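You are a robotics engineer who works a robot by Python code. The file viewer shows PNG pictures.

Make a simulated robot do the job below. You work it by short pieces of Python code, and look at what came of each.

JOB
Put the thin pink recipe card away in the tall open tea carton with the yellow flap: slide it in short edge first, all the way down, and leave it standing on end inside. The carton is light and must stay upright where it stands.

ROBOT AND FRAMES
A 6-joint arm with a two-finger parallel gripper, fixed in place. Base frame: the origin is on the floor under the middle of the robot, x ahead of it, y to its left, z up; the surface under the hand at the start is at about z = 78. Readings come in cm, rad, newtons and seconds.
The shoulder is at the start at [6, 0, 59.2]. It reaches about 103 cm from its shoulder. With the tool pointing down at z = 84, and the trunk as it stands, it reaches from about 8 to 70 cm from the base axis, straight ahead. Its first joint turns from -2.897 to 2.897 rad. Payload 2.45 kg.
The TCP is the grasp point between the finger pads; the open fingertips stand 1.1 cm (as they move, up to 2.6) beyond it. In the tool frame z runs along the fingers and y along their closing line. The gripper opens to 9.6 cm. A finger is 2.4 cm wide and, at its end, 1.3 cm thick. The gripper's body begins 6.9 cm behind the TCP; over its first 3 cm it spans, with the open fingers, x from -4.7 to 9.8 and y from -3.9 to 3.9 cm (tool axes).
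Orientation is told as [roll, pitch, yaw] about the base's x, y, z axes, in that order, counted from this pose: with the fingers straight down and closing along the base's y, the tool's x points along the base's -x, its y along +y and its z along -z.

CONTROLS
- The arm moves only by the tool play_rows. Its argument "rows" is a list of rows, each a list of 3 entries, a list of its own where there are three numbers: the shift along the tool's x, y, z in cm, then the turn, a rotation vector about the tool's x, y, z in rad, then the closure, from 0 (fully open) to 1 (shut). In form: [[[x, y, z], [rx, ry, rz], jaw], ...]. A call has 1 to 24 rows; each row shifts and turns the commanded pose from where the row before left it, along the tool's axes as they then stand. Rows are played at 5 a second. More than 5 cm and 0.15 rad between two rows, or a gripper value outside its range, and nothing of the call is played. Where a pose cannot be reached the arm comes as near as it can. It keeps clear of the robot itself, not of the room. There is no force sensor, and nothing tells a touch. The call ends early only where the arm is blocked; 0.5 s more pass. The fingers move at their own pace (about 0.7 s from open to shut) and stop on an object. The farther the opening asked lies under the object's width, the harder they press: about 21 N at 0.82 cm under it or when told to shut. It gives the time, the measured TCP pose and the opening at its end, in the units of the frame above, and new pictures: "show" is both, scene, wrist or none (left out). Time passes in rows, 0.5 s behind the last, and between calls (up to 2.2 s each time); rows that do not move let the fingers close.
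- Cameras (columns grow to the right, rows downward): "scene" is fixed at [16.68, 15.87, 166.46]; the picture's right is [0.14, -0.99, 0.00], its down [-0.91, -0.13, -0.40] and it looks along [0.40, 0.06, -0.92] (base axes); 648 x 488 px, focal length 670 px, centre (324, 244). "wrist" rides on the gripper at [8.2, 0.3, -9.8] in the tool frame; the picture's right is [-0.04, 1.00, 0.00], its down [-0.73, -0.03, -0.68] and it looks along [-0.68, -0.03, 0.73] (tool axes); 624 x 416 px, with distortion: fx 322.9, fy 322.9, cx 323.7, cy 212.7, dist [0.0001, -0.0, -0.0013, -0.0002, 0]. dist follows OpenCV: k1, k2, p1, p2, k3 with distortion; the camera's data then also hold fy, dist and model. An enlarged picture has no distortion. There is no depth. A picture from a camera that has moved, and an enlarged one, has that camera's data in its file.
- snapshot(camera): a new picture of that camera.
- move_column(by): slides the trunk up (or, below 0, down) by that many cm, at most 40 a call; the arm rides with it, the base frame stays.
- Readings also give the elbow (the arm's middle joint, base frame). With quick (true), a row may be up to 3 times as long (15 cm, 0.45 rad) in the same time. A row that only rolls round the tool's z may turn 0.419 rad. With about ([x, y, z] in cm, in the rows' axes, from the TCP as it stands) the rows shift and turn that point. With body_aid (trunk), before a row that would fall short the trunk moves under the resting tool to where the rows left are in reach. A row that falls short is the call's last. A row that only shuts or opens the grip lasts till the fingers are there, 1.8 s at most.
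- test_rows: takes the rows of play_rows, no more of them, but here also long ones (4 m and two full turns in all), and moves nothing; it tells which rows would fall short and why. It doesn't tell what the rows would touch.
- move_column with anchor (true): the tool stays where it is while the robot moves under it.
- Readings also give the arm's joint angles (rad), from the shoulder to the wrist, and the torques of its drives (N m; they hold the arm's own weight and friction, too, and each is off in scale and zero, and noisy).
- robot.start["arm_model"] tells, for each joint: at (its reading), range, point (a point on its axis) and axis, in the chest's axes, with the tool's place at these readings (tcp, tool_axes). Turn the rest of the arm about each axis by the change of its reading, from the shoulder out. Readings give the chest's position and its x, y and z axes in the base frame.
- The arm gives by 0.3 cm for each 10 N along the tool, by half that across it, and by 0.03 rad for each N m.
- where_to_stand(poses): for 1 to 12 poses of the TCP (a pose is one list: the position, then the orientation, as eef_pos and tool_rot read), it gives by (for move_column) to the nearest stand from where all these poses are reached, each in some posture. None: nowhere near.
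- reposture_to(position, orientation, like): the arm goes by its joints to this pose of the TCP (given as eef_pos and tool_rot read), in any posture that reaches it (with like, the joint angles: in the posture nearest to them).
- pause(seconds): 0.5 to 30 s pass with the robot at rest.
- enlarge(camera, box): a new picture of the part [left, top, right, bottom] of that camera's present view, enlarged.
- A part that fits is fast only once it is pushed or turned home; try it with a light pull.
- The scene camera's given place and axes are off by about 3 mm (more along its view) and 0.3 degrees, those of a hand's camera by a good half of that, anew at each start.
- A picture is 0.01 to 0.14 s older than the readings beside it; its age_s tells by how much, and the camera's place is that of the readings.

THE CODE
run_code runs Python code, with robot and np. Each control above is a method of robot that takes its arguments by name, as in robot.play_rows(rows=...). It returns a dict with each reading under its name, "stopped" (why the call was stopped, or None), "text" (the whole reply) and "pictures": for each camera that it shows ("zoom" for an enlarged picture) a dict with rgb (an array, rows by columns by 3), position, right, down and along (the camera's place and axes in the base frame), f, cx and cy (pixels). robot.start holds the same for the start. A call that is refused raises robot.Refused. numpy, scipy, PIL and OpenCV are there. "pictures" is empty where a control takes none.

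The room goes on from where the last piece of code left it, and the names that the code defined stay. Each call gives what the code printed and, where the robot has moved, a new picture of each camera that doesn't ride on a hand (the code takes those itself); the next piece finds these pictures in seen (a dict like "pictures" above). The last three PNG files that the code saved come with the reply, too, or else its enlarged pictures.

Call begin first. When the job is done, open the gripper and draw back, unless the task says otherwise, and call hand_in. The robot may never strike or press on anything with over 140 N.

Request:
begin()

```text
The code runs in /workdir/runs/start0.
clock: 0.0
eef_pos: [45.01, -2.5, 97.53]
tool_rot: [0.002, 0.0, 0.0]
finger_gap: 9.62
joint angles: [0.066, 0.033, 0.0, 1.129, 0.0, 1.979, -0.065]
joint torques: [-0.55, -11.94, -0.42, -9.69, -0.17, 0.07, 0.03]
elbow: [11.48, -0.58, 100.68]
trunk travel left (down, up): [-12.7, 2.3]
chest position: [-0.03, 0.08, 59.22]
chest axes: [[1.0, 0.0, 0.0], [0.0, 1.0, -0.0001], [0.0, 0.0001, 1.0]]
at 0 s; pictures: scene
```

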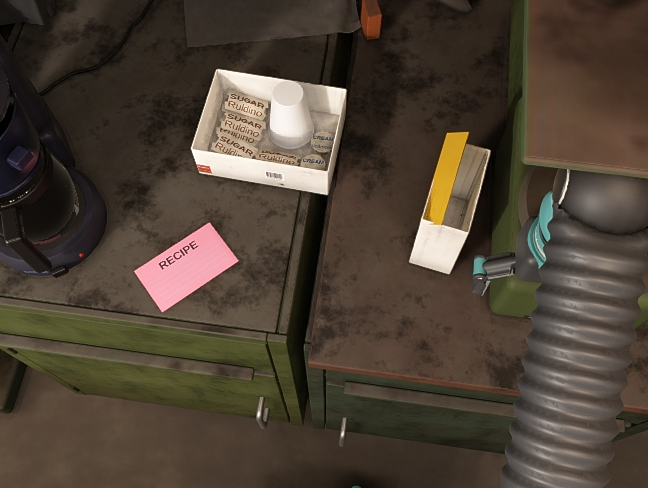

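```python
import numpy as np, cv2, json
from PIL import Image
print({k:v for k,v in robot.start.items() if k not in('pictures',)})
s=robot.snapshot(camera='wrist')
print(s['text'])
p=s['pictures']['wrist']
print({k:v for k,v in p.items() if k!='rgb'})
Image.fromarray(p['rgb']).save('w.png')
z=robot.enlarge(camera='scene',box=[100,190,300,340]); Image.fromarray(z['pictures']['zoom']['rgb']).save('z1.png')
print({k:v for k,v in z['pictures']['zoom'].items() if k!='rgb'})
z2=robot.enlarge(camera='scene',box=[360,115,580,285]); Image.fromarray(z2['pictures']['zoom']['rgb']).save('z2.png')
```

```text
{'stopped': None, 'text': 'clock: 0.0\neef_pos: [45.01, -2.5, 97.53]\ntool_rot: [0.002, 0.0, 0.0]\nfinger_gap: 9.62\njoint angles: [0.066, 0.033, 0.0, 1.129, 0.0, 1.979, -0.065]\njoint torques: [-0.55, -11.94, -0.42, -9.69, -0.17, 0.07, 0.03]\nelbow: [11.48, -0.58, 100.68]\ntrunk travel left (down, up): [-12.7, 2.3]\nchest position: [-0.03, 0.08, 59.22]\nchest axes: [[1.0, 0.0, 0.0], [0.0, 1.0, -0.0001], [0.0, 0.0001, 1.0]]', 'clock': 0.0, 'eef_pos': [45.01, -2.5, 97.53], 'tool_rot': [0.002, 0.0, 0.0], 'finger_gap': 9.62, 'joint angles': [0.066, 0.033, 0.0, 1.129, 0.0, 1.979, -0.065], 'joint torques': [-0.55, -11.94, -0.42, -9.69, -0.17, 0.07, 0.03], 'elbow': [11.48, -0.58, 100.68], 'trunk travel left (down, up)': [-12.7, 2.3], 'chest position': [-0.03, 0.08, 59.22], 'chest axes': [[1.0, 0.0, 0.0], [0.0, 1.0, -0.0001], [0.0, 0.0001, 1.0]], 'arm_model': {'at': [0.06562, 0.03264, 0.0, 1.12923, 0.0, 1.97973, -0.06545], 'range': [[-2.86234, 2.86234], [-1.46608, 2.05949], [0.0, 0.0], [0.03491, 2.56563], [-2.86234, 2.86234], [-2.00713, 2.00713], [-3.00197, 3.00197]], 'point': [[6.0, 0.0, -17.49], [6.0, 0.0, 0.01], [6.4, -0.03, 12.48], [11.35, -0.36, 41.45], [21.01, -0.99, 50.02], [44.92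, -2.56, 60.4], [44.92, -2.56, 53.4]], 'axis': [[0.0, 0.0001, -1.0], [0.0655, 0.9979, 0.0001], [0.0, 0.0, 0.0], [0.0655, 0.9979, 0.0001], [0.9156, -0.0601, 0.3977], [0.0655, 0.9979, 0.0001], [0.0001, 0.0001, -1.0]], 'slides': [False, False, False, False, False, False, False], 'tcp': [44.92, -2.56, 38.24], 'tool_axes': [[-1.0, 0.0002, -0.0001], [0.0002, 1.0, 0.0001], [0.0001, 0.0001, -1.0]]}}
taken
{'position': array([ 36.72,  -2.29, 107.27]), 'right': array([ 0.0393,  0.9992, -0.0016]), 'down': array([ 0.7334, -0.0277,  0.6793]), 'along': array([ 0.6787, -0.0278, -0.7339]), 'f': 322.9, 'cx': 323.7, 'cy': 212.7, 'fy': 322.9, 'dist': array([ 0.0001, -0.    , -0.0013, -0.0002,  0.    ]), 'model': 'radial', 'age_s': 0.038}
{'position': array([ 16.68,  15.87, 166.46]), 'right': array([ 0.1397, -0.9902,  0.    ]), 'down': array([-0.9066, -0.1279, -0.4022]), 'along': array([ 0.3982,  0.0562, -0.9156]), 'f': 2172.0, 'cx': 725.8, 'cy': 176.0, 'age_s': 0.017}
at 0 s; pictures: w.png, z1.png, z2.png
```

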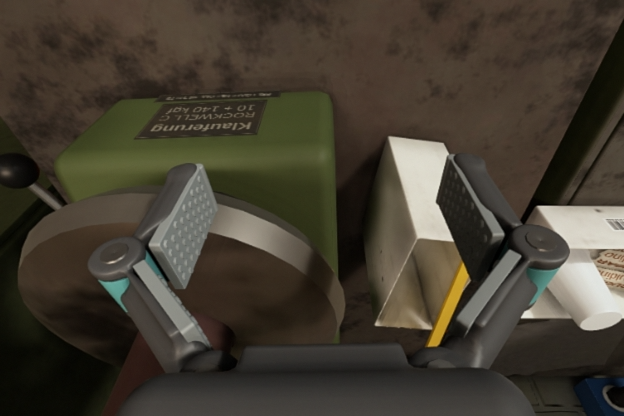

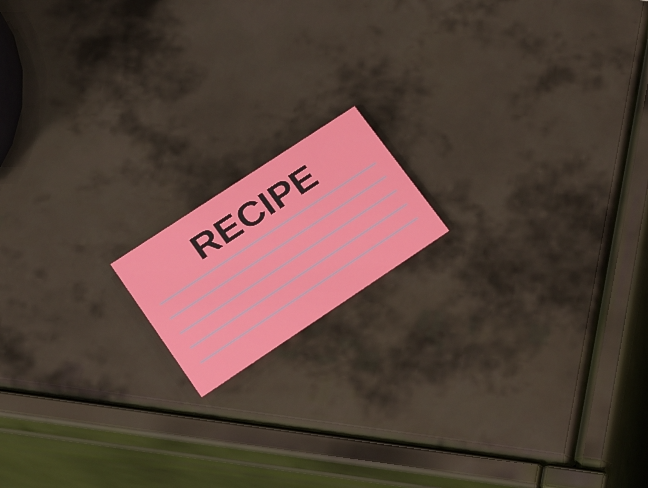

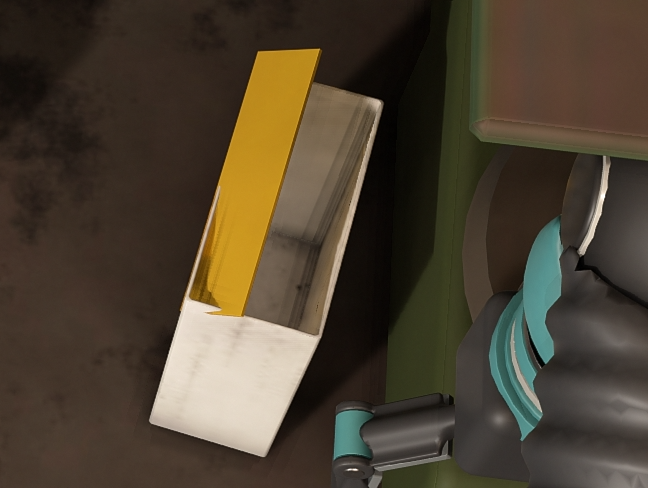

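```python
from scipy.spatial.transform import Rotation as Rot
def ray(p,u,v):
    x=(u-p['cx'])/p['f']; y=(v-p['cy'])/p.get('fy',p['f'])
    if 'dist' in p and p['dist'] is not None:
        K=np.array([[p['f'],0,p['cx']],[0,p.get('fy',p['f']),p['cy']],[0,0,1]])
        x,y=cv2.undistortPoints(np.array([[[u,v]]],float),K,np.array(p['dist'],float))[0,0]
    d=np.array(p['along'])+x*np.array(p['right'])+y*np.array(p['down'])
    return np.array(p['position'],float),d/np.linalg.norm(d)
def onz(p,u,v,z):
    o,d=ray(p,u,v); return o+d*(z-o[2])/d[2]
def proj(p,X):
    d=np.array(X,float)-p['position']
    zz=d@p['along']
    return np.array([p['cx']+p['f']*(d@p['right'])/zz,p['cy']+p.get('fy',p['f'])*(d@p['down'])/zz])
def tri(*obs):
    A=np.zeros((3,3));b=np.zeros(3);rs=[]
    for p,u,v in obs:
        o,d=ray(p,u,v);M=np.eye(3)-np.outer(d,d);A+=M;b+=M@o;rs.append((o,M))
    X=np.linalg.solve(A,b)
    return X,[round(float(np.linalg.norm(M@(X-o))),2) for o,M in rs]
np.set_printoptions(precision=2,suppress=True,linewidth=150)
Z1=z['pictures']['zoom'];Z2=z2['pictures']['zoom'];W0=p
S0=robot.start['pictures']['scene']
c=[onz(Z1,*q,78) for q in [(110.5,264.5),(355,106),(449,230.5),(201.5,397.5)]]
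for i in range(4):print(c[i],np.linalg.norm(c[i]-c[i-1]))
print('edge',[onz(Z1,*q,78) for q in [(0,392),(570,461),(0,414),(540,485),(604,470),(645,10)]])
print('carton bottom',[onz(Z2,*q,78) for q in [(150,422),(265,457)]])
print(onz(W0,388,137,78),onz(W0,445,143,78))
print(tri((Z2,265,457),(W0,388,137)))
print(tri((Z2,320,337),(W0,415,238)))
print(tri((Z2,383,101),(W0,375,325)))
Image.fromarray(S0['rgb']).resize((1296,976),Image.LANCZOS).save('s.png')
```

```text
[47.21 47.33 78.  ] 7.600666542677913
[56.23 38.35 78.  ] 12.730530029334199
[50.86 32.99 78.  ] 7.586419020477364
[41.83 41.96 78.  ] 12.723579862485922
edge [array([40.87, 50.53, 78.  ]), array([41.27, 25.96, 78.  ]), array([39.92, 50.26, 78.  ]), array([40.07, 27.03, 78.  ]), array([41.09, 24.48, 78.  ]), array([62.9 , 26.15, 78.  ])]
carton bottom [array([54.08,  8.87, 78.  ]), array([53.01,  3.09, 78.  ])]
[53.59  3.53 78.  ] [54.51  9.45 78.  ]
(array([52.5 ,  3.26, 79.61]), [0.15, 0.15])
(array([52.85,  3.21, 92.52]), [0.05, 0.05])
(array([64.78,  1.21, 92.5 ]), [0.14, 0.14])
at 0 s; pictures: s.png
```

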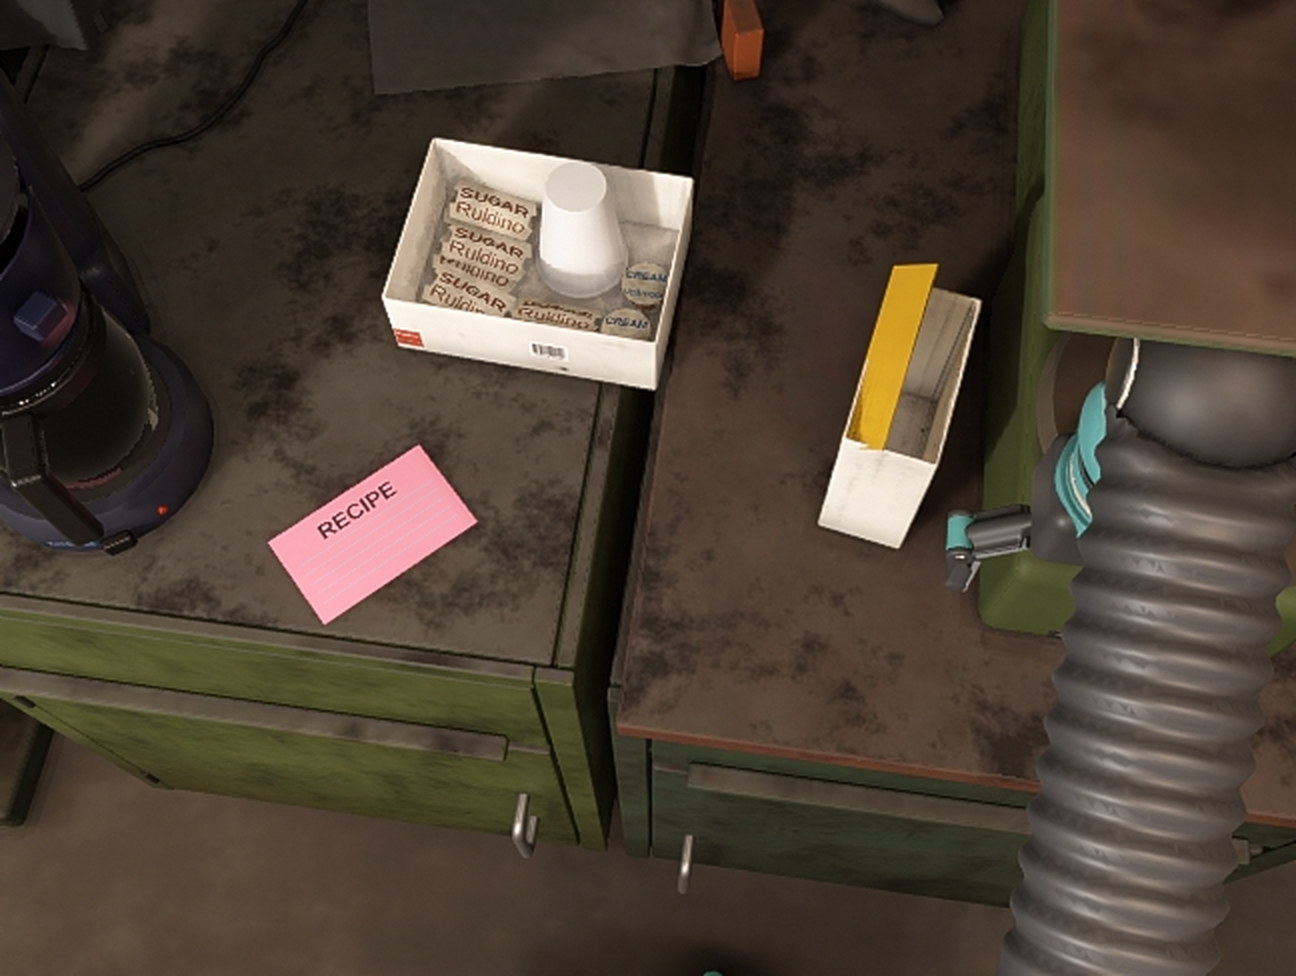

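```python
R0=np.diag([-1.,1,-1])
def RM(rpy): return Rot.from_euler('xyz',rpy).as_matrix()@R0
def RPY(R): return Rot.from_matrix(R@R0).as_euler('xyz')
class St: pass
st=St(); st.p=np.array(robot.start['eef_pos'],float); st.R=RM(robot.start['tool_rot']); st.j=0.0; st.last=robot.start
def mkrows(p0,Ra,p1,Rb,j,step=3.0,ang=0.12,n=None):
    dv=Rot.from_matrix(Ra.T@Rb).as_rotvec()
    if n is None: n=max(1,int(np.ceil(max(np.linalg.norm(p1-p0)/step,np.linalg.norm(dv)/ang)-1e-9)))
    rows=[];R=Ra.copy();dR=Rot.from_rotvec(dv/n).as_matrix()
    for i in range(n):
        rows.append([(R.T@((p1-p0)/n)).tolist(),(dv/n).tolist(),float(j)])
        R=R@dR
    return rows
def rep(r):
    print('t',r['clock'],'pos',r['eef_pos'],'rot',r['tool_rot'],'gap',r['finger_gap'],'stopped',r['stopped'])
    print('  q',r['joint angles'],'tau',r['joint torques'],'elbow',r['elbow'],'chest z',r['chest position'][2])
def sync(r=None):
    r=r or st.last
    st.p=np.array(r['eef_pos'],float); st.R=RM(r['tool_rot'])
def go(p=None,R=None,j=None,step=3.0,ang=0.12,quiet=False,n=None):
    p=st.p.copy() if p is None else np.array(p,float); R=st.R.copy() if R is None else R; j=st.j if j is None else j
    rows=mkrows(st.p,st.R,p,R,j,step,ang,n)
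    for i in range(0,len(rows),24):
        r=robot.play_rows(rows=rows[i:i+24]); st.last=r
        if r['stopped']:
            print(r['text']); sync(r); st.j=j; return r
    st.p=p;st.R=R;st.j=j
    if not quiet: rep(r)
    return r
def test(p,R,p0=None,Ra=None):
    rows=mkrows(st.p if p0 is None else p0,st.R if Ra is None else Ra,np.array(p,float),R,st.j,n=12)
    print(robot.test_rows(rows=rows)['text'])
def snap(name,cam='wrist',scale=2):
    q=robot.snapshot(camera=cam)['pictures'][cam]
    im=Image.fromarray(q['rgb']); im.resize((im.width*scale,im.height*scale),Image.LANCZOS).save(name); return q
def zoom(name,cam,box):
    q=robot.enlarge(camera=cam,box=box)['pictures']['zoom']; Image.fromarray(q['rgb']).save(name); return q
go([41,-2.5,101])
go([41,7.5,104],RM([0,0,0]))
W1=snap('w1.png')
```

```text
t 0.7 pos [43.77, -2.58, 98.12] rot [0.001, 0.02, 0.0] gap 9.62 stopped None
  q [0.068, 0.017, 0.0, 1.121, 0.0, 2.019, -0.068] tau [0.22, -35.81, -0.38, -30.05, -0.1, -0.04, 0.05] elbow [10.6, -0.12, 100.89] chest z 59.15
clock: 2.1
eef_pos: [43.61, -2.54, 96.78]
tool_rot: [0.0, 0.029, -0.002]
finger_gap: 9.62
joint angles: [0.068, 0.003, 0.0, 1.183, -0.002, 1.983, -0.066]
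joint torques: [-0.72, -11.15, -0.48, -9.82, -0.14, 0.22, 0.02]
elbow: [10.24, -0.34, 101.01]
out of reach, approached as far as the arm can: row 1 (row 1: joint 5 at its end (1 is at the shoulder); short by 0.9 cm and 0.0 rad)
joints allow a turn about the tool's z of: [2.967, -2.793]
trunk travel left (down, up): [-12.7, 2.3]
chest position: [0.0, 0.05, 59.29]
chest axes: [[1.0, 0.0, 0.0], [0.0, 1.0, -0.0001], [0.0, 0.0001, 1.0]]
stopped in row 2: the arm was blocked; the commanded pose is now the measured one
at 2 s; pictures: scene, w1.png
```

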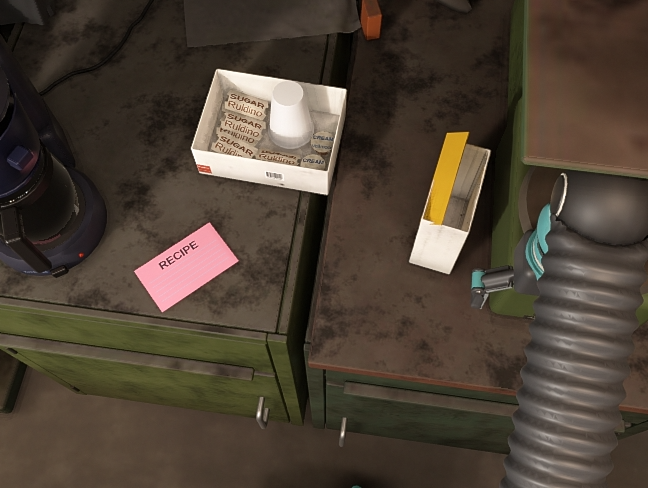

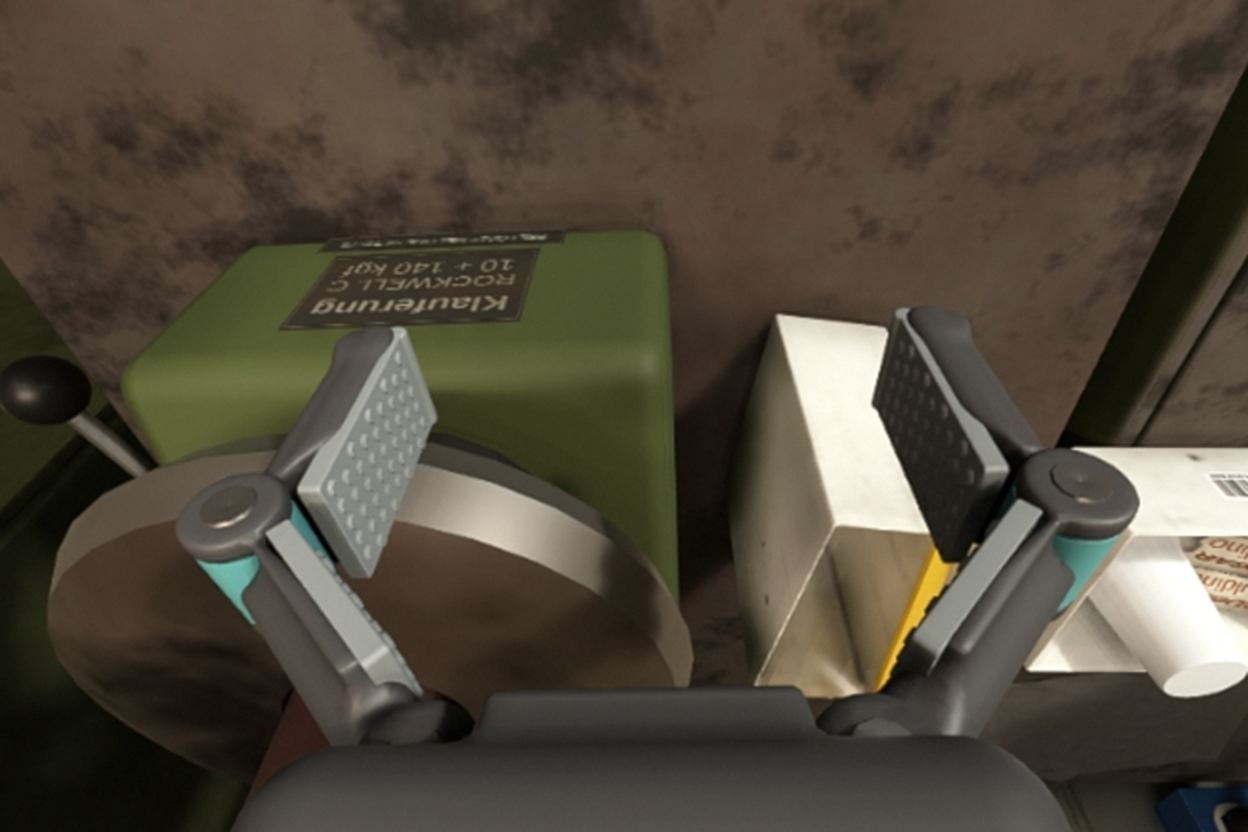

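```python
Z3=zoom('z3.png','scene',[440,0,648,260])
AM=robot.start['arm_model']
def fk(q,chest=(0,0.05,59.25)):
    T=np.eye(4);pts=[]
    for i in range(7):
        a=np.array(AM['axis'][i],float);pt=np.array(AM['point'][i],float)
        pts.append(T[:3,:3]@pt+T[:3,3]+chest)
        if np.linalg.norm(a)<.5: continue
        R=Rot.from_rotvec(a/np.linalg.norm(a)*(q[i]-AM['at'][i])).as_matrix()
        M=np.eye(4);M[:3,:3]=R;M[:3,3]=pt-R@pt;T=T@M
    return T[:3,:3]@np.array(AM['tcp'])+T[:3,3]+chest, T[:3,:3]@np.array(AM['tool_axes']).T, np.array(pts)
print(fk(st.last['joint angles']))
for zz in (115,120,125,130,135,140):
    print(zz,onz(S0,525,163,zz),onz(S0,528,0,zz),onz(S0,647,178,zz))
```

```text
(array([43.52, -2.55, 96.82]), array([[-1.  ,  0.  , -0.03],
       [ 0.  ,  1.  ,  0.  ],
       [ 0.03,  0.  , -1.  ]]), array([[  6.  ,   0.05,  41.76],
       [  6.  ,   0.05,  59.26],
       [  6.03,   0.04,  71.74],
       [ 10.12,  -0.24, 100.84],
       [ 19.98,  -0.91, 109.17],
       [ 44.13,  -2.55, 118.97],
       [ 43.94,  -2.55, 111.98]]))
115 [ 49.3   2.5 115. ] [ 68.24   2.59 115.  ] [ 49.27  -8.11 115.  ]
120 [ 46.13   3.8  120.  ] [ 63.23   3.88 120.  ] [ 46.1   -5.78 120.  ]
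125 [ 42.96   5.1  125.  ] [ 58.22   5.17 125.  ] [ 42.94  -3.45 125.  ]
130 [ 39.79   6.4  130.  ] [ 53.21   6.46 130.  ] [ 39.77  -1.12 130.  ]
135 [ 36.62   7.7  135.  ] [ 48.2    7.75 135.  ] [ 36.6    1.21 135.  ]
140 [ 33.45   9.   140.  ] [ 43.19   9.04 140.  ] [ 33.44   3.54 140.  ]
at 2 s; pictures: z3.png
```

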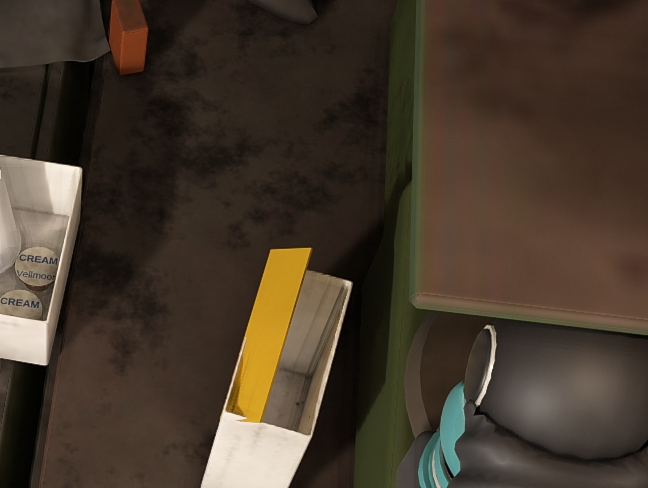

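```python
from scipy.optimize import least_squares
LO=np.array([r[0] for r in AM['range']]);HI=np.array([r[1] for r in AM['range']])
IDX=[0,1,3,4,5,6]
def ik(p,R,q0=None,cz=None):
    q0=np.array(st.last['joint angles'] if q0 is None else q0,float)
    cz=st.last['chest position'][2] if cz is None else cz
    def f(x):
        q=np.zeros(7);q[IDX]=x;P,Rr,_=fk(q,(0,0.05,cz))
        return np.r_[P-p,20*Rot.from_matrix(Rr.T@R).as_rotvec(),0.001*(x-q0[IDX])]
    s=least_squares(f,np.clip(q0[IDX],LO[IDX]+1e-3,HI[IDX]-1e-3),bounds=(LO[IDX],HI[IDX]))
    q=np.zeros(7);q[IDX]=s.x
    return q,float(np.linalg.norm(s.fun[:6])),fk(q,(0,0.05,cz))[2]
def path(ws,n=5,q0=None,cz=None,p0=None,Ra=None):
    q=q0;p0=st.p if p0 is None else np.array(p0,float);Ra=st.R if Ra is None else Ra
    for p1,Rb in ws:
        p1=np.array(p1,float);dv=Rot.from_matrix(Ra.T@Rb).as_rotvec()
        for t in np.linspace(0,1,n+1)[1:]:
            P=p0+(p1-p0)*t;R=Ra@Rot.from_rotvec(dv*t).as_matrix()
            q,e,pts=ik(P,R,q,cz); print(P,'q',q[IDX],'err %.2f'%e,'elb',pts[3],'wr',pts[5])
        p0,Ra=p1,Rb
    return q
path([([42.5,-2.5,96.5],RM([0,-0.35,0])),([42,18,97],RM([0,-0.5,0]))],3)
test([42.5,-2.5,96.5],RM([0,-0.35,0]))
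```

```text
[43.24 -2.53 96.69] q [ 0.07 -0.08  1.28  0.01  1.84 -0.07] err 0.00 elb [  6.85  -0.02 101.08] wr [ 41.09  -2.52 118.74]
[42.87 -2.51 96.59] q [ 0.08 -0.16  1.37  0.02  1.71 -0.07] err 0.00 elb [  3.49   0.24 101.01] wr [ 37.96  -2.51 118.2 ]
[42.5 -2.5 96.5] q [ 0.09 -0.24  1.47  0.03  1.56 -0.08] err 0.00 elb [  0.19   0.55 100.68] wr [ 34.9   -2.5  117.32]
[42.33  4.33 96.67] q [-0.15 -0.26  1.49 -0.06  1.51  0.14] err 0.00 elb [ -0.76  -1.01 100.52] wr [ 33.71   4.34 117.08]
[42.17 11.17 96.83] q [-0.4  -0.25  1.49 -0.17  1.48  0.38] err 0.00 elb [  0.2   -2.39 100.61] wr [ 32.53  11.17 116.79]
[42. 18. 97.] q [-0.62 -0.2   1.46 -0.28  1.47  0.59] err 0.00 elb [  2.54  -2.41 100.87] wr [ 31.38  18.   116.45]
every row is in reach
at 2 s; pictures: scene
```

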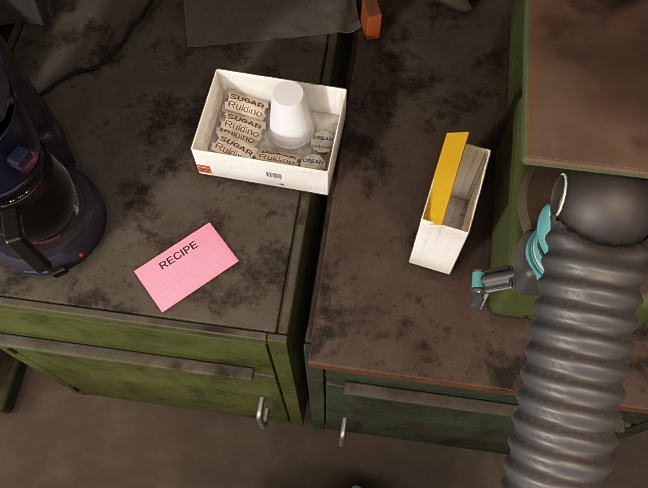

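```python
r=go([42,-2.5,96.3],RM([0,-0.35,0]),ang=0.06)
if not r['stopped']:
    r=go([39,7,97],RM([0,-0.5,0]),step=2,ang=0.08)
W2=snap('w2.png')
```

```text
t 3.8 pos [42.02, -2.45, 96.2] rot [0.003, -0.348, 0.0] gap 9.62 stopped None
  q [0.089, -0.248, 0.0, 1.478, 0.033, 1.566, -0.084] tau [-0.59, -5.54, -0.34, -10.68, -0.08, -0.34, -0.01] elbow [-0.37, 0.5, 100.54] chest z 59.27
t 5.2 pos [38.94, 7.06, 96.93] rot [-0.001, -0.5, 0.002] gap 9.62 stopped None
  q [-0.304, -0.37, 0.0, 1.592, -0.145, 1.442, 0.284] tau [-0.33, -2.78, -0.5, -10.76, -0.33, -0.57, 0.04] elbow [-4.75, -3.45, 99.38] chest z 59.27
at 5 s; pictures: scene, w2.png
```

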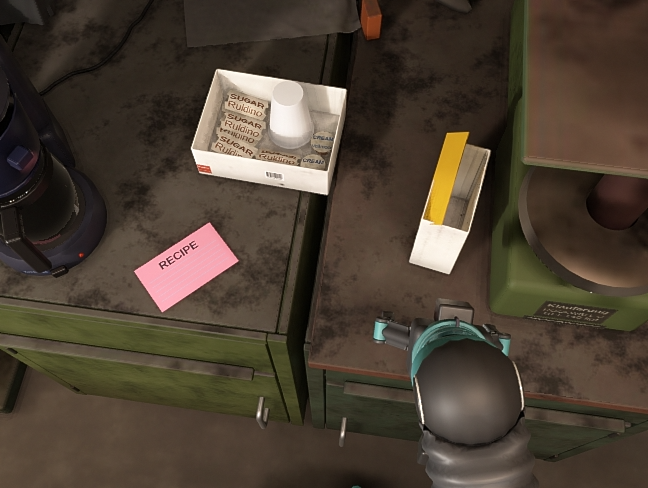

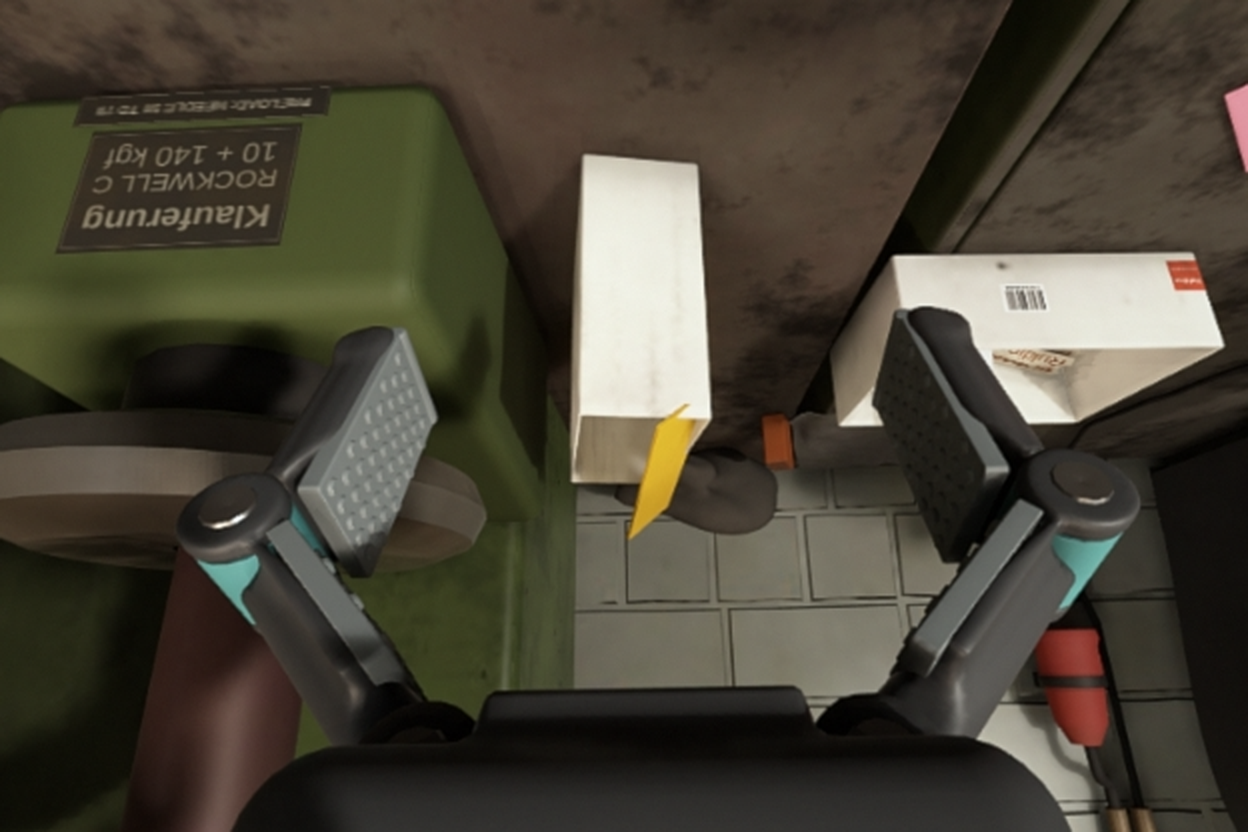

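```python
Z4=zoom('z4.png','wrist',[250,170,400,280])
path([([46,19,103],RM([0,-1.2,-0.35]))],4)
```

```text
[40.75 10.   98.5 ] q [-0.5  -0.36  1.61 -0.38  1.34  0.56] err 0.00 elb [-3.7  -5.29 99.57] wr [ 27.    11.59 115.81]
[ 42.5  13.  100. ] q [-0.68 -0.33  1.62 -0.65  1.3   0.84] err 0.00 elb [-1.59 -6.09 99.91] wr [ 26.19  16.35 114.62]
[ 44.25  16.   101.5 ] q [-0.81 -0.27  1.62 -0.91  1.3   1.09] err 0.00 elb [  0.93  -5.31 100.41] wr [ 26.03  21.2  112.99]
[ 46.  19. 103.] q [-0.9  -0.19  1.6  -1.14  1.34  1.3 ] err 0.00 elb [  3.49  -3.13 100.87] wr [ 26.6   26.08 111.03]
at 5 s; pictures: z4.png
```

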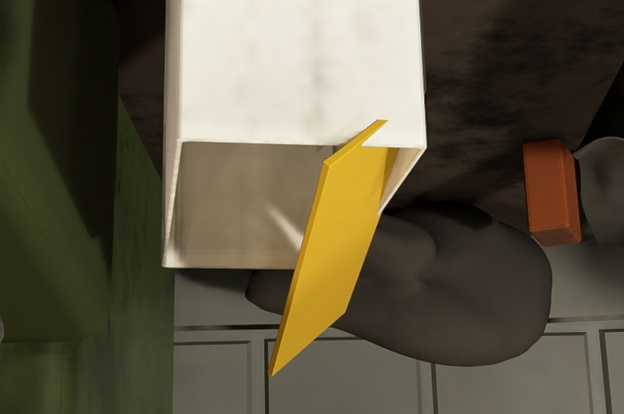

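```python
for nm,a,b in [('flap top near',(243,316),(326,163)),('flap top far',(320,49),(271,375)),('hinge near',(205,312),(382,120)),('hinge far',(259,51),(346,313)),
               ('rim near right',(320,337),(180,140)),('rim near left',(186,299),(426,148)),('rim far right',(383,101),(163,267))]:
    print(nm,tri((Z2,*a),(Z4,*b)))
print(tri((Z2,265,457),(W2,583/2,155/2)),tri((Z2,150,422),(W2,697/2,164/2)))
r=go([45,19,103],RM([0,-1.2,-0.35]),step=2.5,ang=0.1)
W3=snap('w3.png')
```

```text
flap top near (array([53.18,  6.75, 92.79]), [0.18, 0.18])
flap top far (array([64.97,  4.73, 95.77]), [0.19, 0.19])
hinge near (array([53.75,  8.15, 91.57]), [0.1, 0.1])
hinge far (array([65.89,  7.1 , 93.69]), [0.21, 0.21])
rim near right (array([52.97,  3.4 , 92.21]), [0.21, 0.21])
rim near left (array([53.91,  9.12, 92.25]), [0.14, 0.14])
rim far right (array([65.07,  1.23, 92.2 ]), [0.22, 0.22])
(array([52.65,  3.42, 78.87]), [0.2, 0.2]) (array([53.69,  9.08, 78.8 ]), [0.15, 0.15])
t 7.2 pos [44.93, 18.98, 103.04] rot [0.008, -1.2, -0.356] gap 9.62 stopped None
  q [-0.927, -0.208, 0.0, 1.609, -1.147, 1.36, 1.304] tau [-0.32, -7.47, -0.4, -10.92, -1.58, -0.38, 0.04] elbow [3.24, -3.79, 100.75] chest z 59.27
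at 7 s; pictures: scene, w3.png
```

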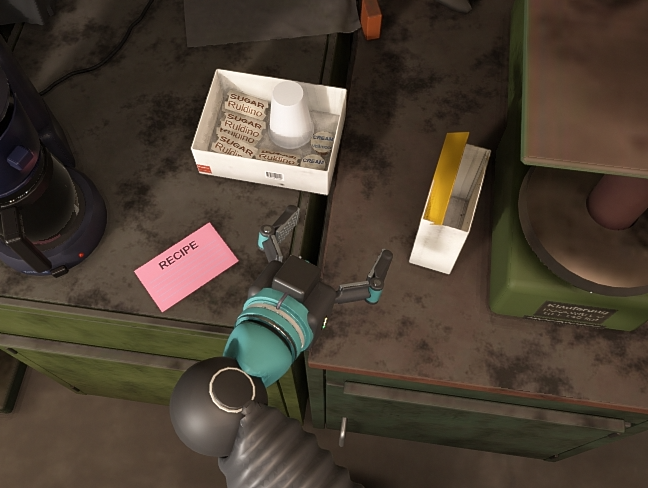

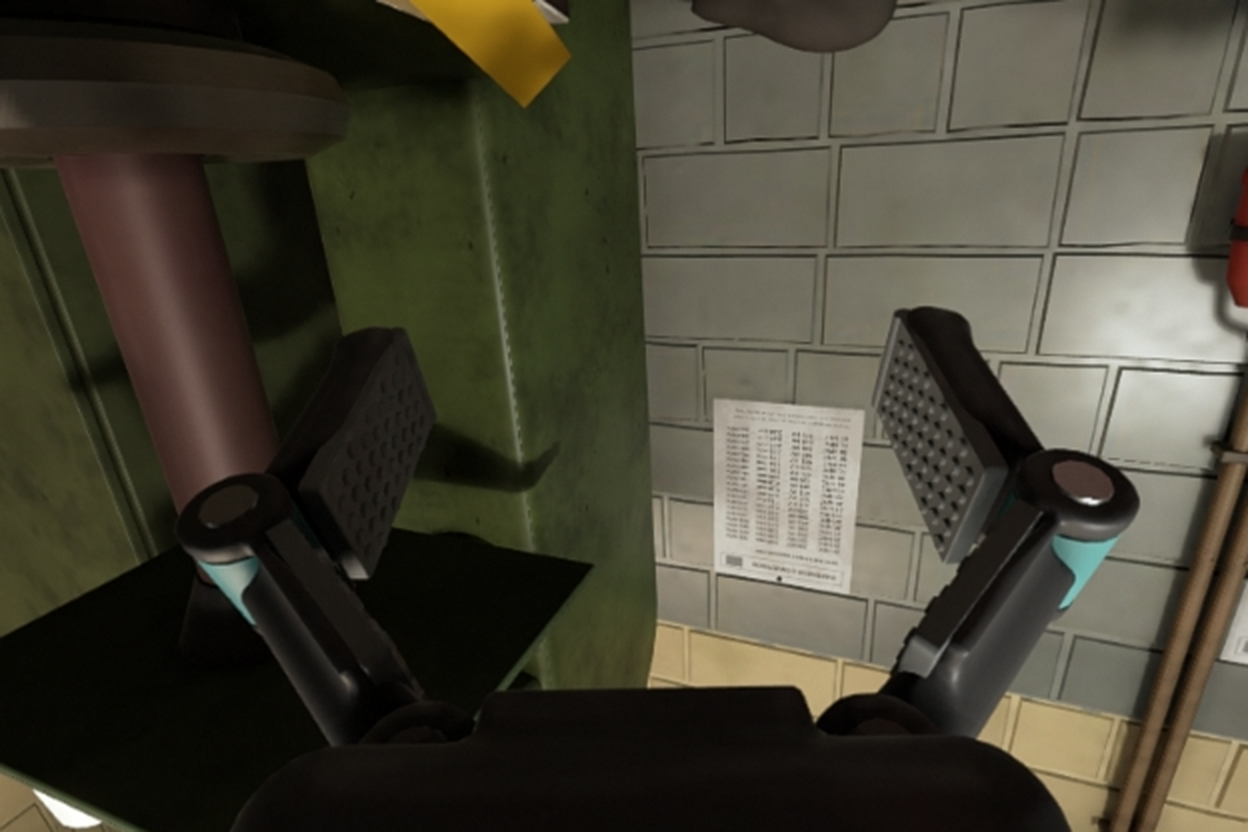

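```python
for zz in (122,124,126): print(onz(W3,593/2,566/2,zz),onz(W3,0,765/2,zz),onz(S0,525,163,zz))
path([([36,36,93],RM([0,-0.1,0]))],4)
r=go([36,36,93],RM([0,-0.1,0]),step=2.5,ang=0.1)
W4=snap('w4.png')
```

```text
[ 64.41   7.02 122.  ] [ 42.7  -11.31 122.  ] [ 44.86   4.32 122.  ]
[ 67.09   5.6  124.  ] [ 43.49 -14.32 124.  ] [ 43.6    4.84 124.  ]
[ 69.76   4.19 126.  ] [ 44.27 -17.32 126.  ] [ 42.33   5.36 126.  ]
[ 42.75  23.25 100.5 ] q [-0.96 -0.14  1.48 -0.87  1.47  1.15] err 0.00 elb [  4.93  -1.49 101.02] wr [ 25.79  28.38 113.81]
[40.5 27.5 98. ] q [-0.96 -0.06  1.34 -0.6   1.58  1.03] err 0.00 elb [  6.95   1.4  101.03] wr [ 27.45  30.7  115.62]
[38.25 31.75 95.5 ] q [-0.94  0.04  1.22 -0.34  1.7   0.94] err 0.00 elb [  9.36   4.62 100.68] wr [ 30.25  33.19 116.12]
[36. 36. 93.] q [-0.91  0.14  1.13 -0.08  1.81  0.89] err 0.00 elb [12.08  7.91 99.87] wr [ 33.79  36.   115.05]
t 10.0 pos [35.83, 36.04, 93.09] rot [-0.001, -0.103, -0.002] gap 9.62 stopped None
  q [-0.918, 0.145, 0.0, 1.121, -0.086, 1.81, 0.897] tau [-0.38, -15.45, -0.44, -9.77, -0.19, -0.12, 0.06] elbow [11.95, 7.95, 99.64] chest z 59.27
at 10 s; pictures: scene, w4.png
```

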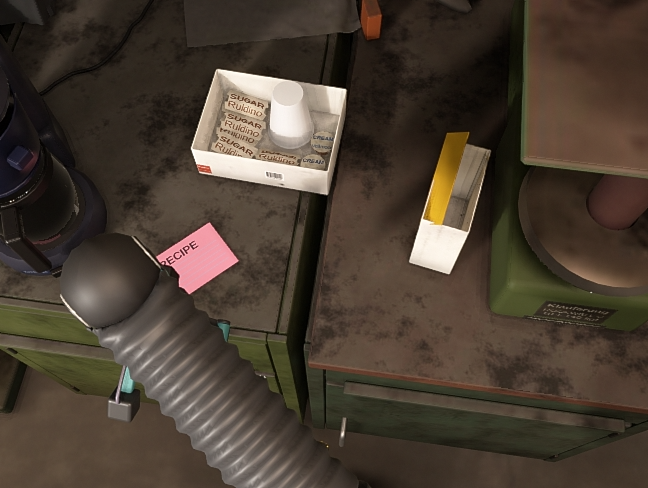

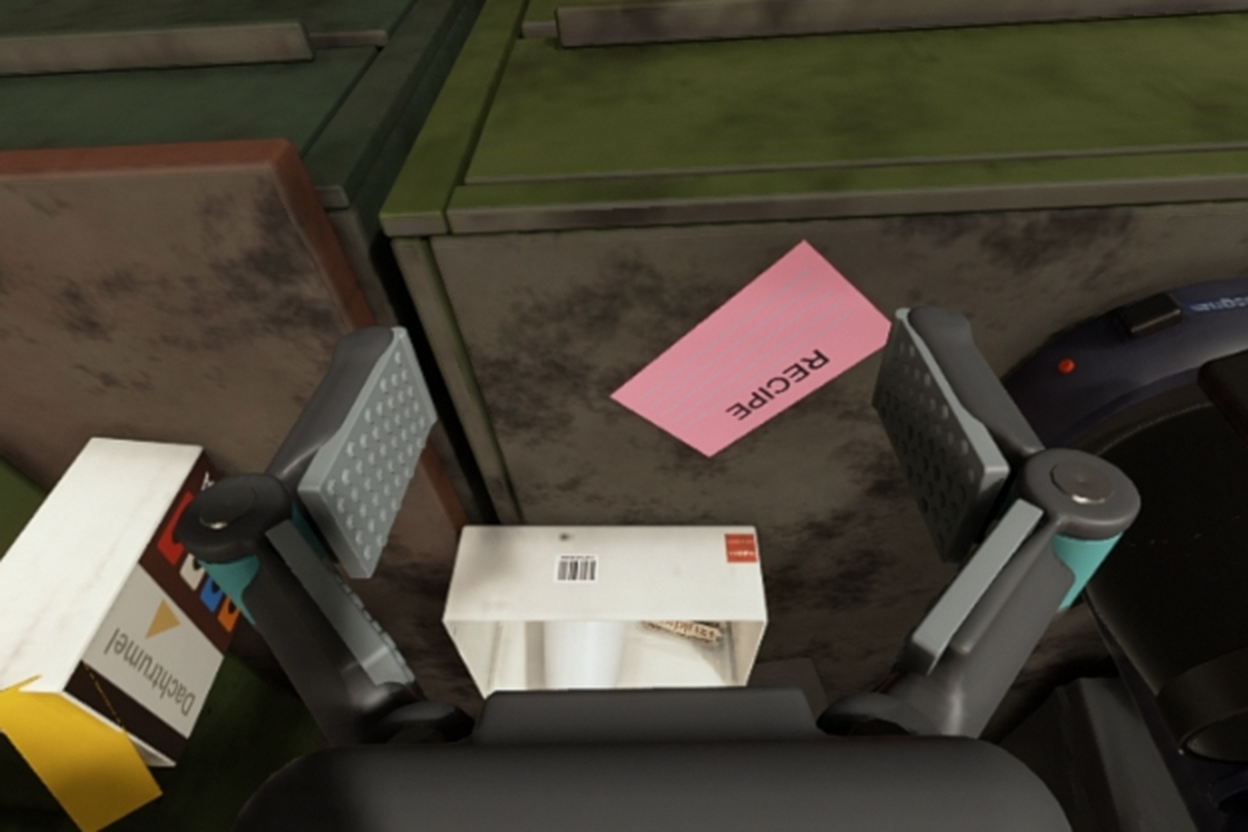

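```python
Z5=zoom('z5.png','wrist',[290,90,470,240])
Z6=zoom('z6.png','wrist',[170,0,350,130])
print(tri((Z1,201.5,397.5),(W4,805/2,239/2)),tri((Z1,449,230.5),(W4,610/2,397/2)),tri((Z1,355,106),(W4,710/2,458/2)))
print('corner',tri((Z1,604,490),(W4,379/2,216/2)))
print([onz(W4,u/2,v/2,78) for u,v in [(380,217),(447,212),(1248,177),(387,236),(1248,201)]])
print('handle',tri((S0,503/2,758/2),(W4,557/2,8/2)),tri((S0,506/2,737/2),(W4,563/2,47/2)))
```

```text
(array([41.66, 42.04, 78.82]), [0.31, 0.31]) (array([50.96, 33.28, 78.24]), [0.37, 0.37]) (array([56.12, 38.61, 78.51]), [0.39, 0.39])
corner (array([40.7 , 24.55, 77.1 ]), [0.25, 0.25])
[array([40.48, 25.08, 78.  ]), array([40.38, 27.87, 78.  ]), array([40.31, 59.56, 78.  ]), array([41.36, 25.06, 78.  ]), array([41.36, 60.24, 78.  ])]
handle (array([38.62, 30.84, 58.5 ]), [0.23, 0.23]) (array([40.34, 30.91, 59.14]), [0.38, 0.38])
at 10 s; pictures: z5.png, z6.png
```

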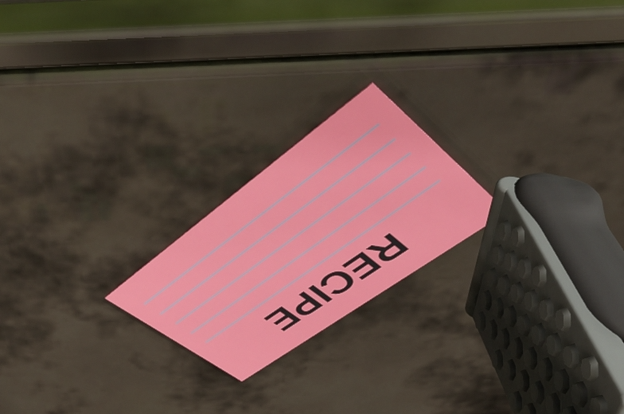

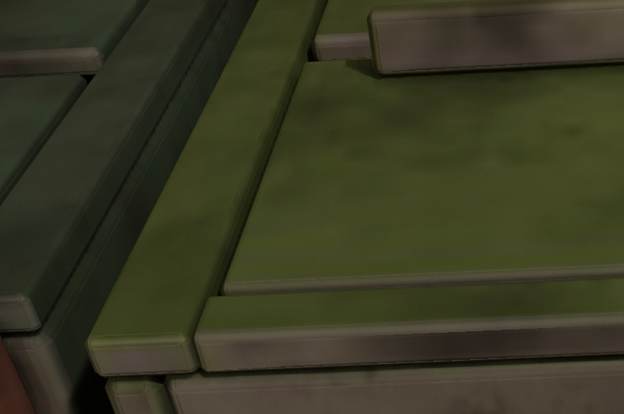

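```python
def grip(j,n=1):
    r=robot.play_rows(rows=[[[0,0,0],[0,0,0],float(j)]]*n); st.j=j; st.last=r; rep(r); return r
grip(1.0)
r=go([44,40,88],RM([0,0,0]),step=2.5,ang=0.1)
W5=snap('w5.png')
Z7=zoom('z7.png','wrist',[260,110,410,260])
```

```text
t 11.6 pos [35.86, 36.08, 93.08] rot [-0.001, -0.101, -0.002] gap 0.0 stopped None
  q [-0.916, 0.147, 0.0, 1.119, -0.084, 1.812, 0.897] tau [-0.71, -15.25, -0.24, -10.33, -0.27, -0.01, 0.04] elbow [12.18, 8.09, 99.86] chest z 59.27
t 13.1 pos [43.89, 40.13, 88.02] rot [-0.004, 0.001, -0.004] gap 0.0 stopped None
  q [-0.813, 0.382, 0.0, 0.923, -0.002, 1.84, 0.815] tau [-1.06, -21.31, -0.38, -10.14, -0.23, -0.03, 0.06] elbow [19.38, 14.08, 96.46] chest z 59.27
at 13 s; pictures: scene, w5.png, z7.png
```

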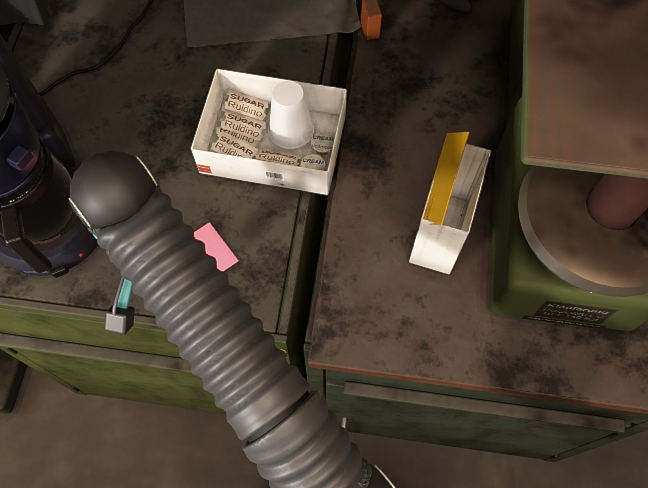

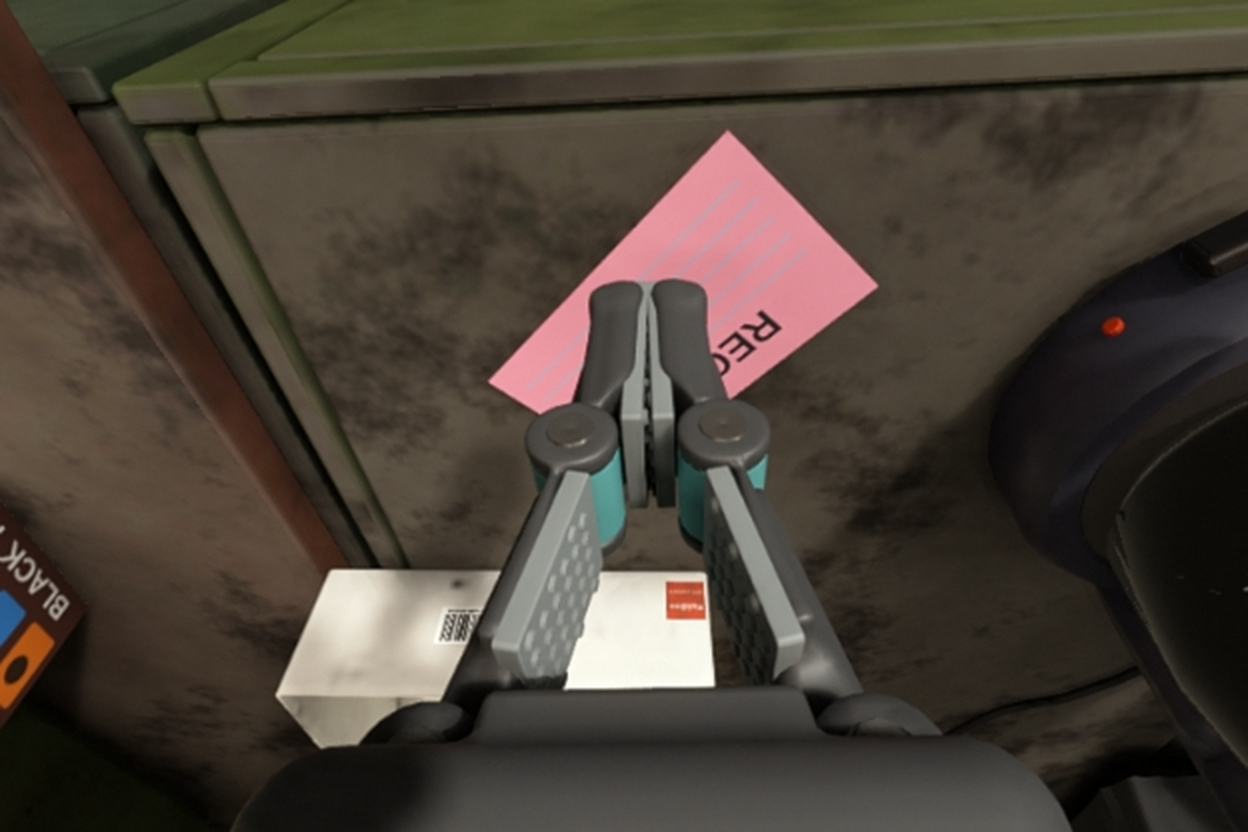

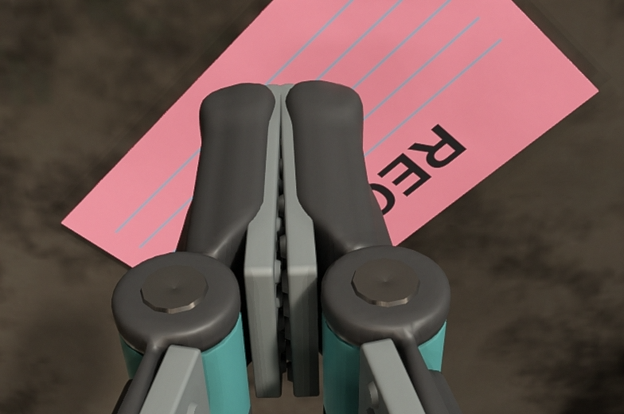

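```python
print(tri((Z5,373,82),(W5,727/2-.25,129/2-.25)),tri((Z5,105,298),(W5,487/2-.25,381/2-.25)))
for zz in (77.8,78,78.2,78.4):
    a,b,c=[onz(W5,u/2-.25,v/2-.25,zz) for u,v in [(487,381),(727,129),(879,286)]]
    print(zz,a,b,c,np.linalg.norm(a-b),np.linalg.norm(b-c),(a+c)/2)
print('frame corner',tri((Z6,90,340),(W5,114/2,88/2)),'top corner',tri((Z6,168,378),(W5,198/2,127/2)))
print('carton rim near left',tri((Z4,426,148),(W4,63/2,691/2)),'bottom near left',tri((W2,697/2,164/2),(W4,203/2,447/2)),'bottom near right',tri((W2,583/2,155/2),(W4,92/2,437/2),(W0,388,137)))
print('rim near right',tri((Z4,180,140),(W0,415,238),(W1,834/2,526/2)))
print('flap far hinge',tri((Z4,346,313),(W4,162/2,795/2),(W3,571/2,56/2)),'flap far top',tri((Z4,271,375),(W3,525/2,107/2)))
```

```text
(array([42.02, 42.32, 78.53]), [0.11, 0.11]) (array([50.51, 33.65, 78.95]), [0.06, 0.06])
77.8 [51.48 33.19 77.8 ] [42.31 42.3  77.8 ] [47.79 47.83 77.8 ] 12.91996887040846 7.7827439823097295 [49.63 40.51 77.8 ]
78 [51.32 33.26 78.  ] [42.25 42.28 78.  ] [47.67 47.75 78.  ] 12.790575091035322 7.704799625952094 [49.49 40.51 78.  ]
78.2 [51.16 33.33 78.2 ] [42.18 42.26 78.2 ] [47.55 47.68 78.2 ] 12.661181311662167 7.626855269594463 [49.35 40.5  78.2 ]
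78.4 [51.   33.41 78.4 ] [42.11 42.24 78.4 ] [47.43 47.6  78.4 ] 12.531787532289023 7.548910913236827 [49.21 40.5  78.4 ]
frame corner (array([40.4 , 25.11, 78.04]), [0.09, 0.09]) top corner (array([41.6 , 26.76, 77.89]), [0.02, 0.02])
carton rim near left (array([55.01,  9.35, 91.75]), [0.09, 0.09]) bottom near left (array([54.97,  9.32, 77.66]), [0.01, 0.01]) bottom near right (array([53.75,  3.53, 77.77]), [0.11, 0.07, 0.06])
rim near right (array([53.64,  3.5 , 91.94]), [0.02, 0.11, 0.1])
flap far hinge (array([66.63,  7.25, 93.49]), [0.07, 0.23, 0.27]) flap far top (array([65.21,  4.91, 95.76]), [0.06, 0.06])
at 13 s; pictures: none, as the robot has not moved
```

```python
r=go([49.3,40.5,84],RM([0,0,0]),step=2)
r=go([49.3,40.5,82],step=1)
base=None
for zz in np.arange(81.7,80.2,-0.15):
    r=go([49.3,40.5,zz],quiet=True)
    t=np.array(r['joint torques']); print('%.2f'%zz,r['eef_pos'],r['tool_rot'],t,r['finger_gap'])
    if base is None: base=t
    if r['stopped'] or t[1]-base[1]>2.5: break
W6=snap('w6.png')
```

```text
t 14.3 pos [49.21, 40.35, 84.11] rot [-0.004, 0.001, -0.006] gap 0.0 stopped None
  q [-0.754, 0.471, 0.0, 0.892, -0.002, 1.78, 0.756] tau [-1.21, -22.77, -0.4, -10.69, -0.23, -0.01, 0.09] elbow [22.55, 15.7, 94.25] chest z 59.27
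t 15.1 pos [49.31, 40.62, 82.06] rot [-0.004, -0.001, -0.004] gap 0.0 stopped None
  q [-0.754, 0.456, 0.0, 0.974, -0.003, 1.714, 0.756] tau [-0.72, -23.23, -0.45, -10.34, -0.13, 0.01, 0.06] elbow [21.59, 14.94, 95.04] chest z 59.27
81.70 [49.18, 40.67, 81.75] [-0.004, 0.001, -0.004] [ -0.59 -23.93  -0.2  -10.64  -0.15   0.     0.01] 0.0
81.55 [49.31, 40.59, 81.5] [-0.004, 0.001, -0.004] [ -0.66 -23.71  -0.35 -10.98  -0.11   0.06   0.04] 0.0
81.40 [49.19, 40.59, 81.28] [-0.004, -0.001, -0.004] [ -0.81 -24.01  -0.4  -10.83  -0.16   0.06   0.04] 0.0
81.25 [49.19, 40.58, 81.29] [-0.004, -0.001, -0.004] [ -0.55 -23.32  -0.52 -10.84  -0.1    0.1    0.03] 0.0
81.10 [49.09, 40.49, 81.1] [-0.004, 0.001, -0.004] [ -1.06 -23.37  -0.45 -10.65  -0.19  -0.02   0.1 ] 0.0
80.95 [49.04, 40.71, 80.97] [-0.004, 0.001, -0.004] [ -0.74 -23.    -0.44 -10.81  -0.22   0.03   0.06] 0.0
80.80 [49.05, 40.56, 80.94] [-0.004, 0.001, -0.004] [ -0.46 -23.7   -0.41 -10.72  -0.1    0.01   0.  ] 0.0
80.65 [49.17, 40.58, 80.71] [-0.003, -0.001, -0.004] [ -0.96 -22.38  -0.41  -9.91  -0.14   0.09   0.05] 0.0
80.50 [49.17, 40.57, 80.7] [-0.003, -0.001, -0.004] [ -0.71 -20.56  -0.37  -8.62  -0.02   0.05   0.01] 0.0
at 19 s; pictures: scene, w6.png
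```

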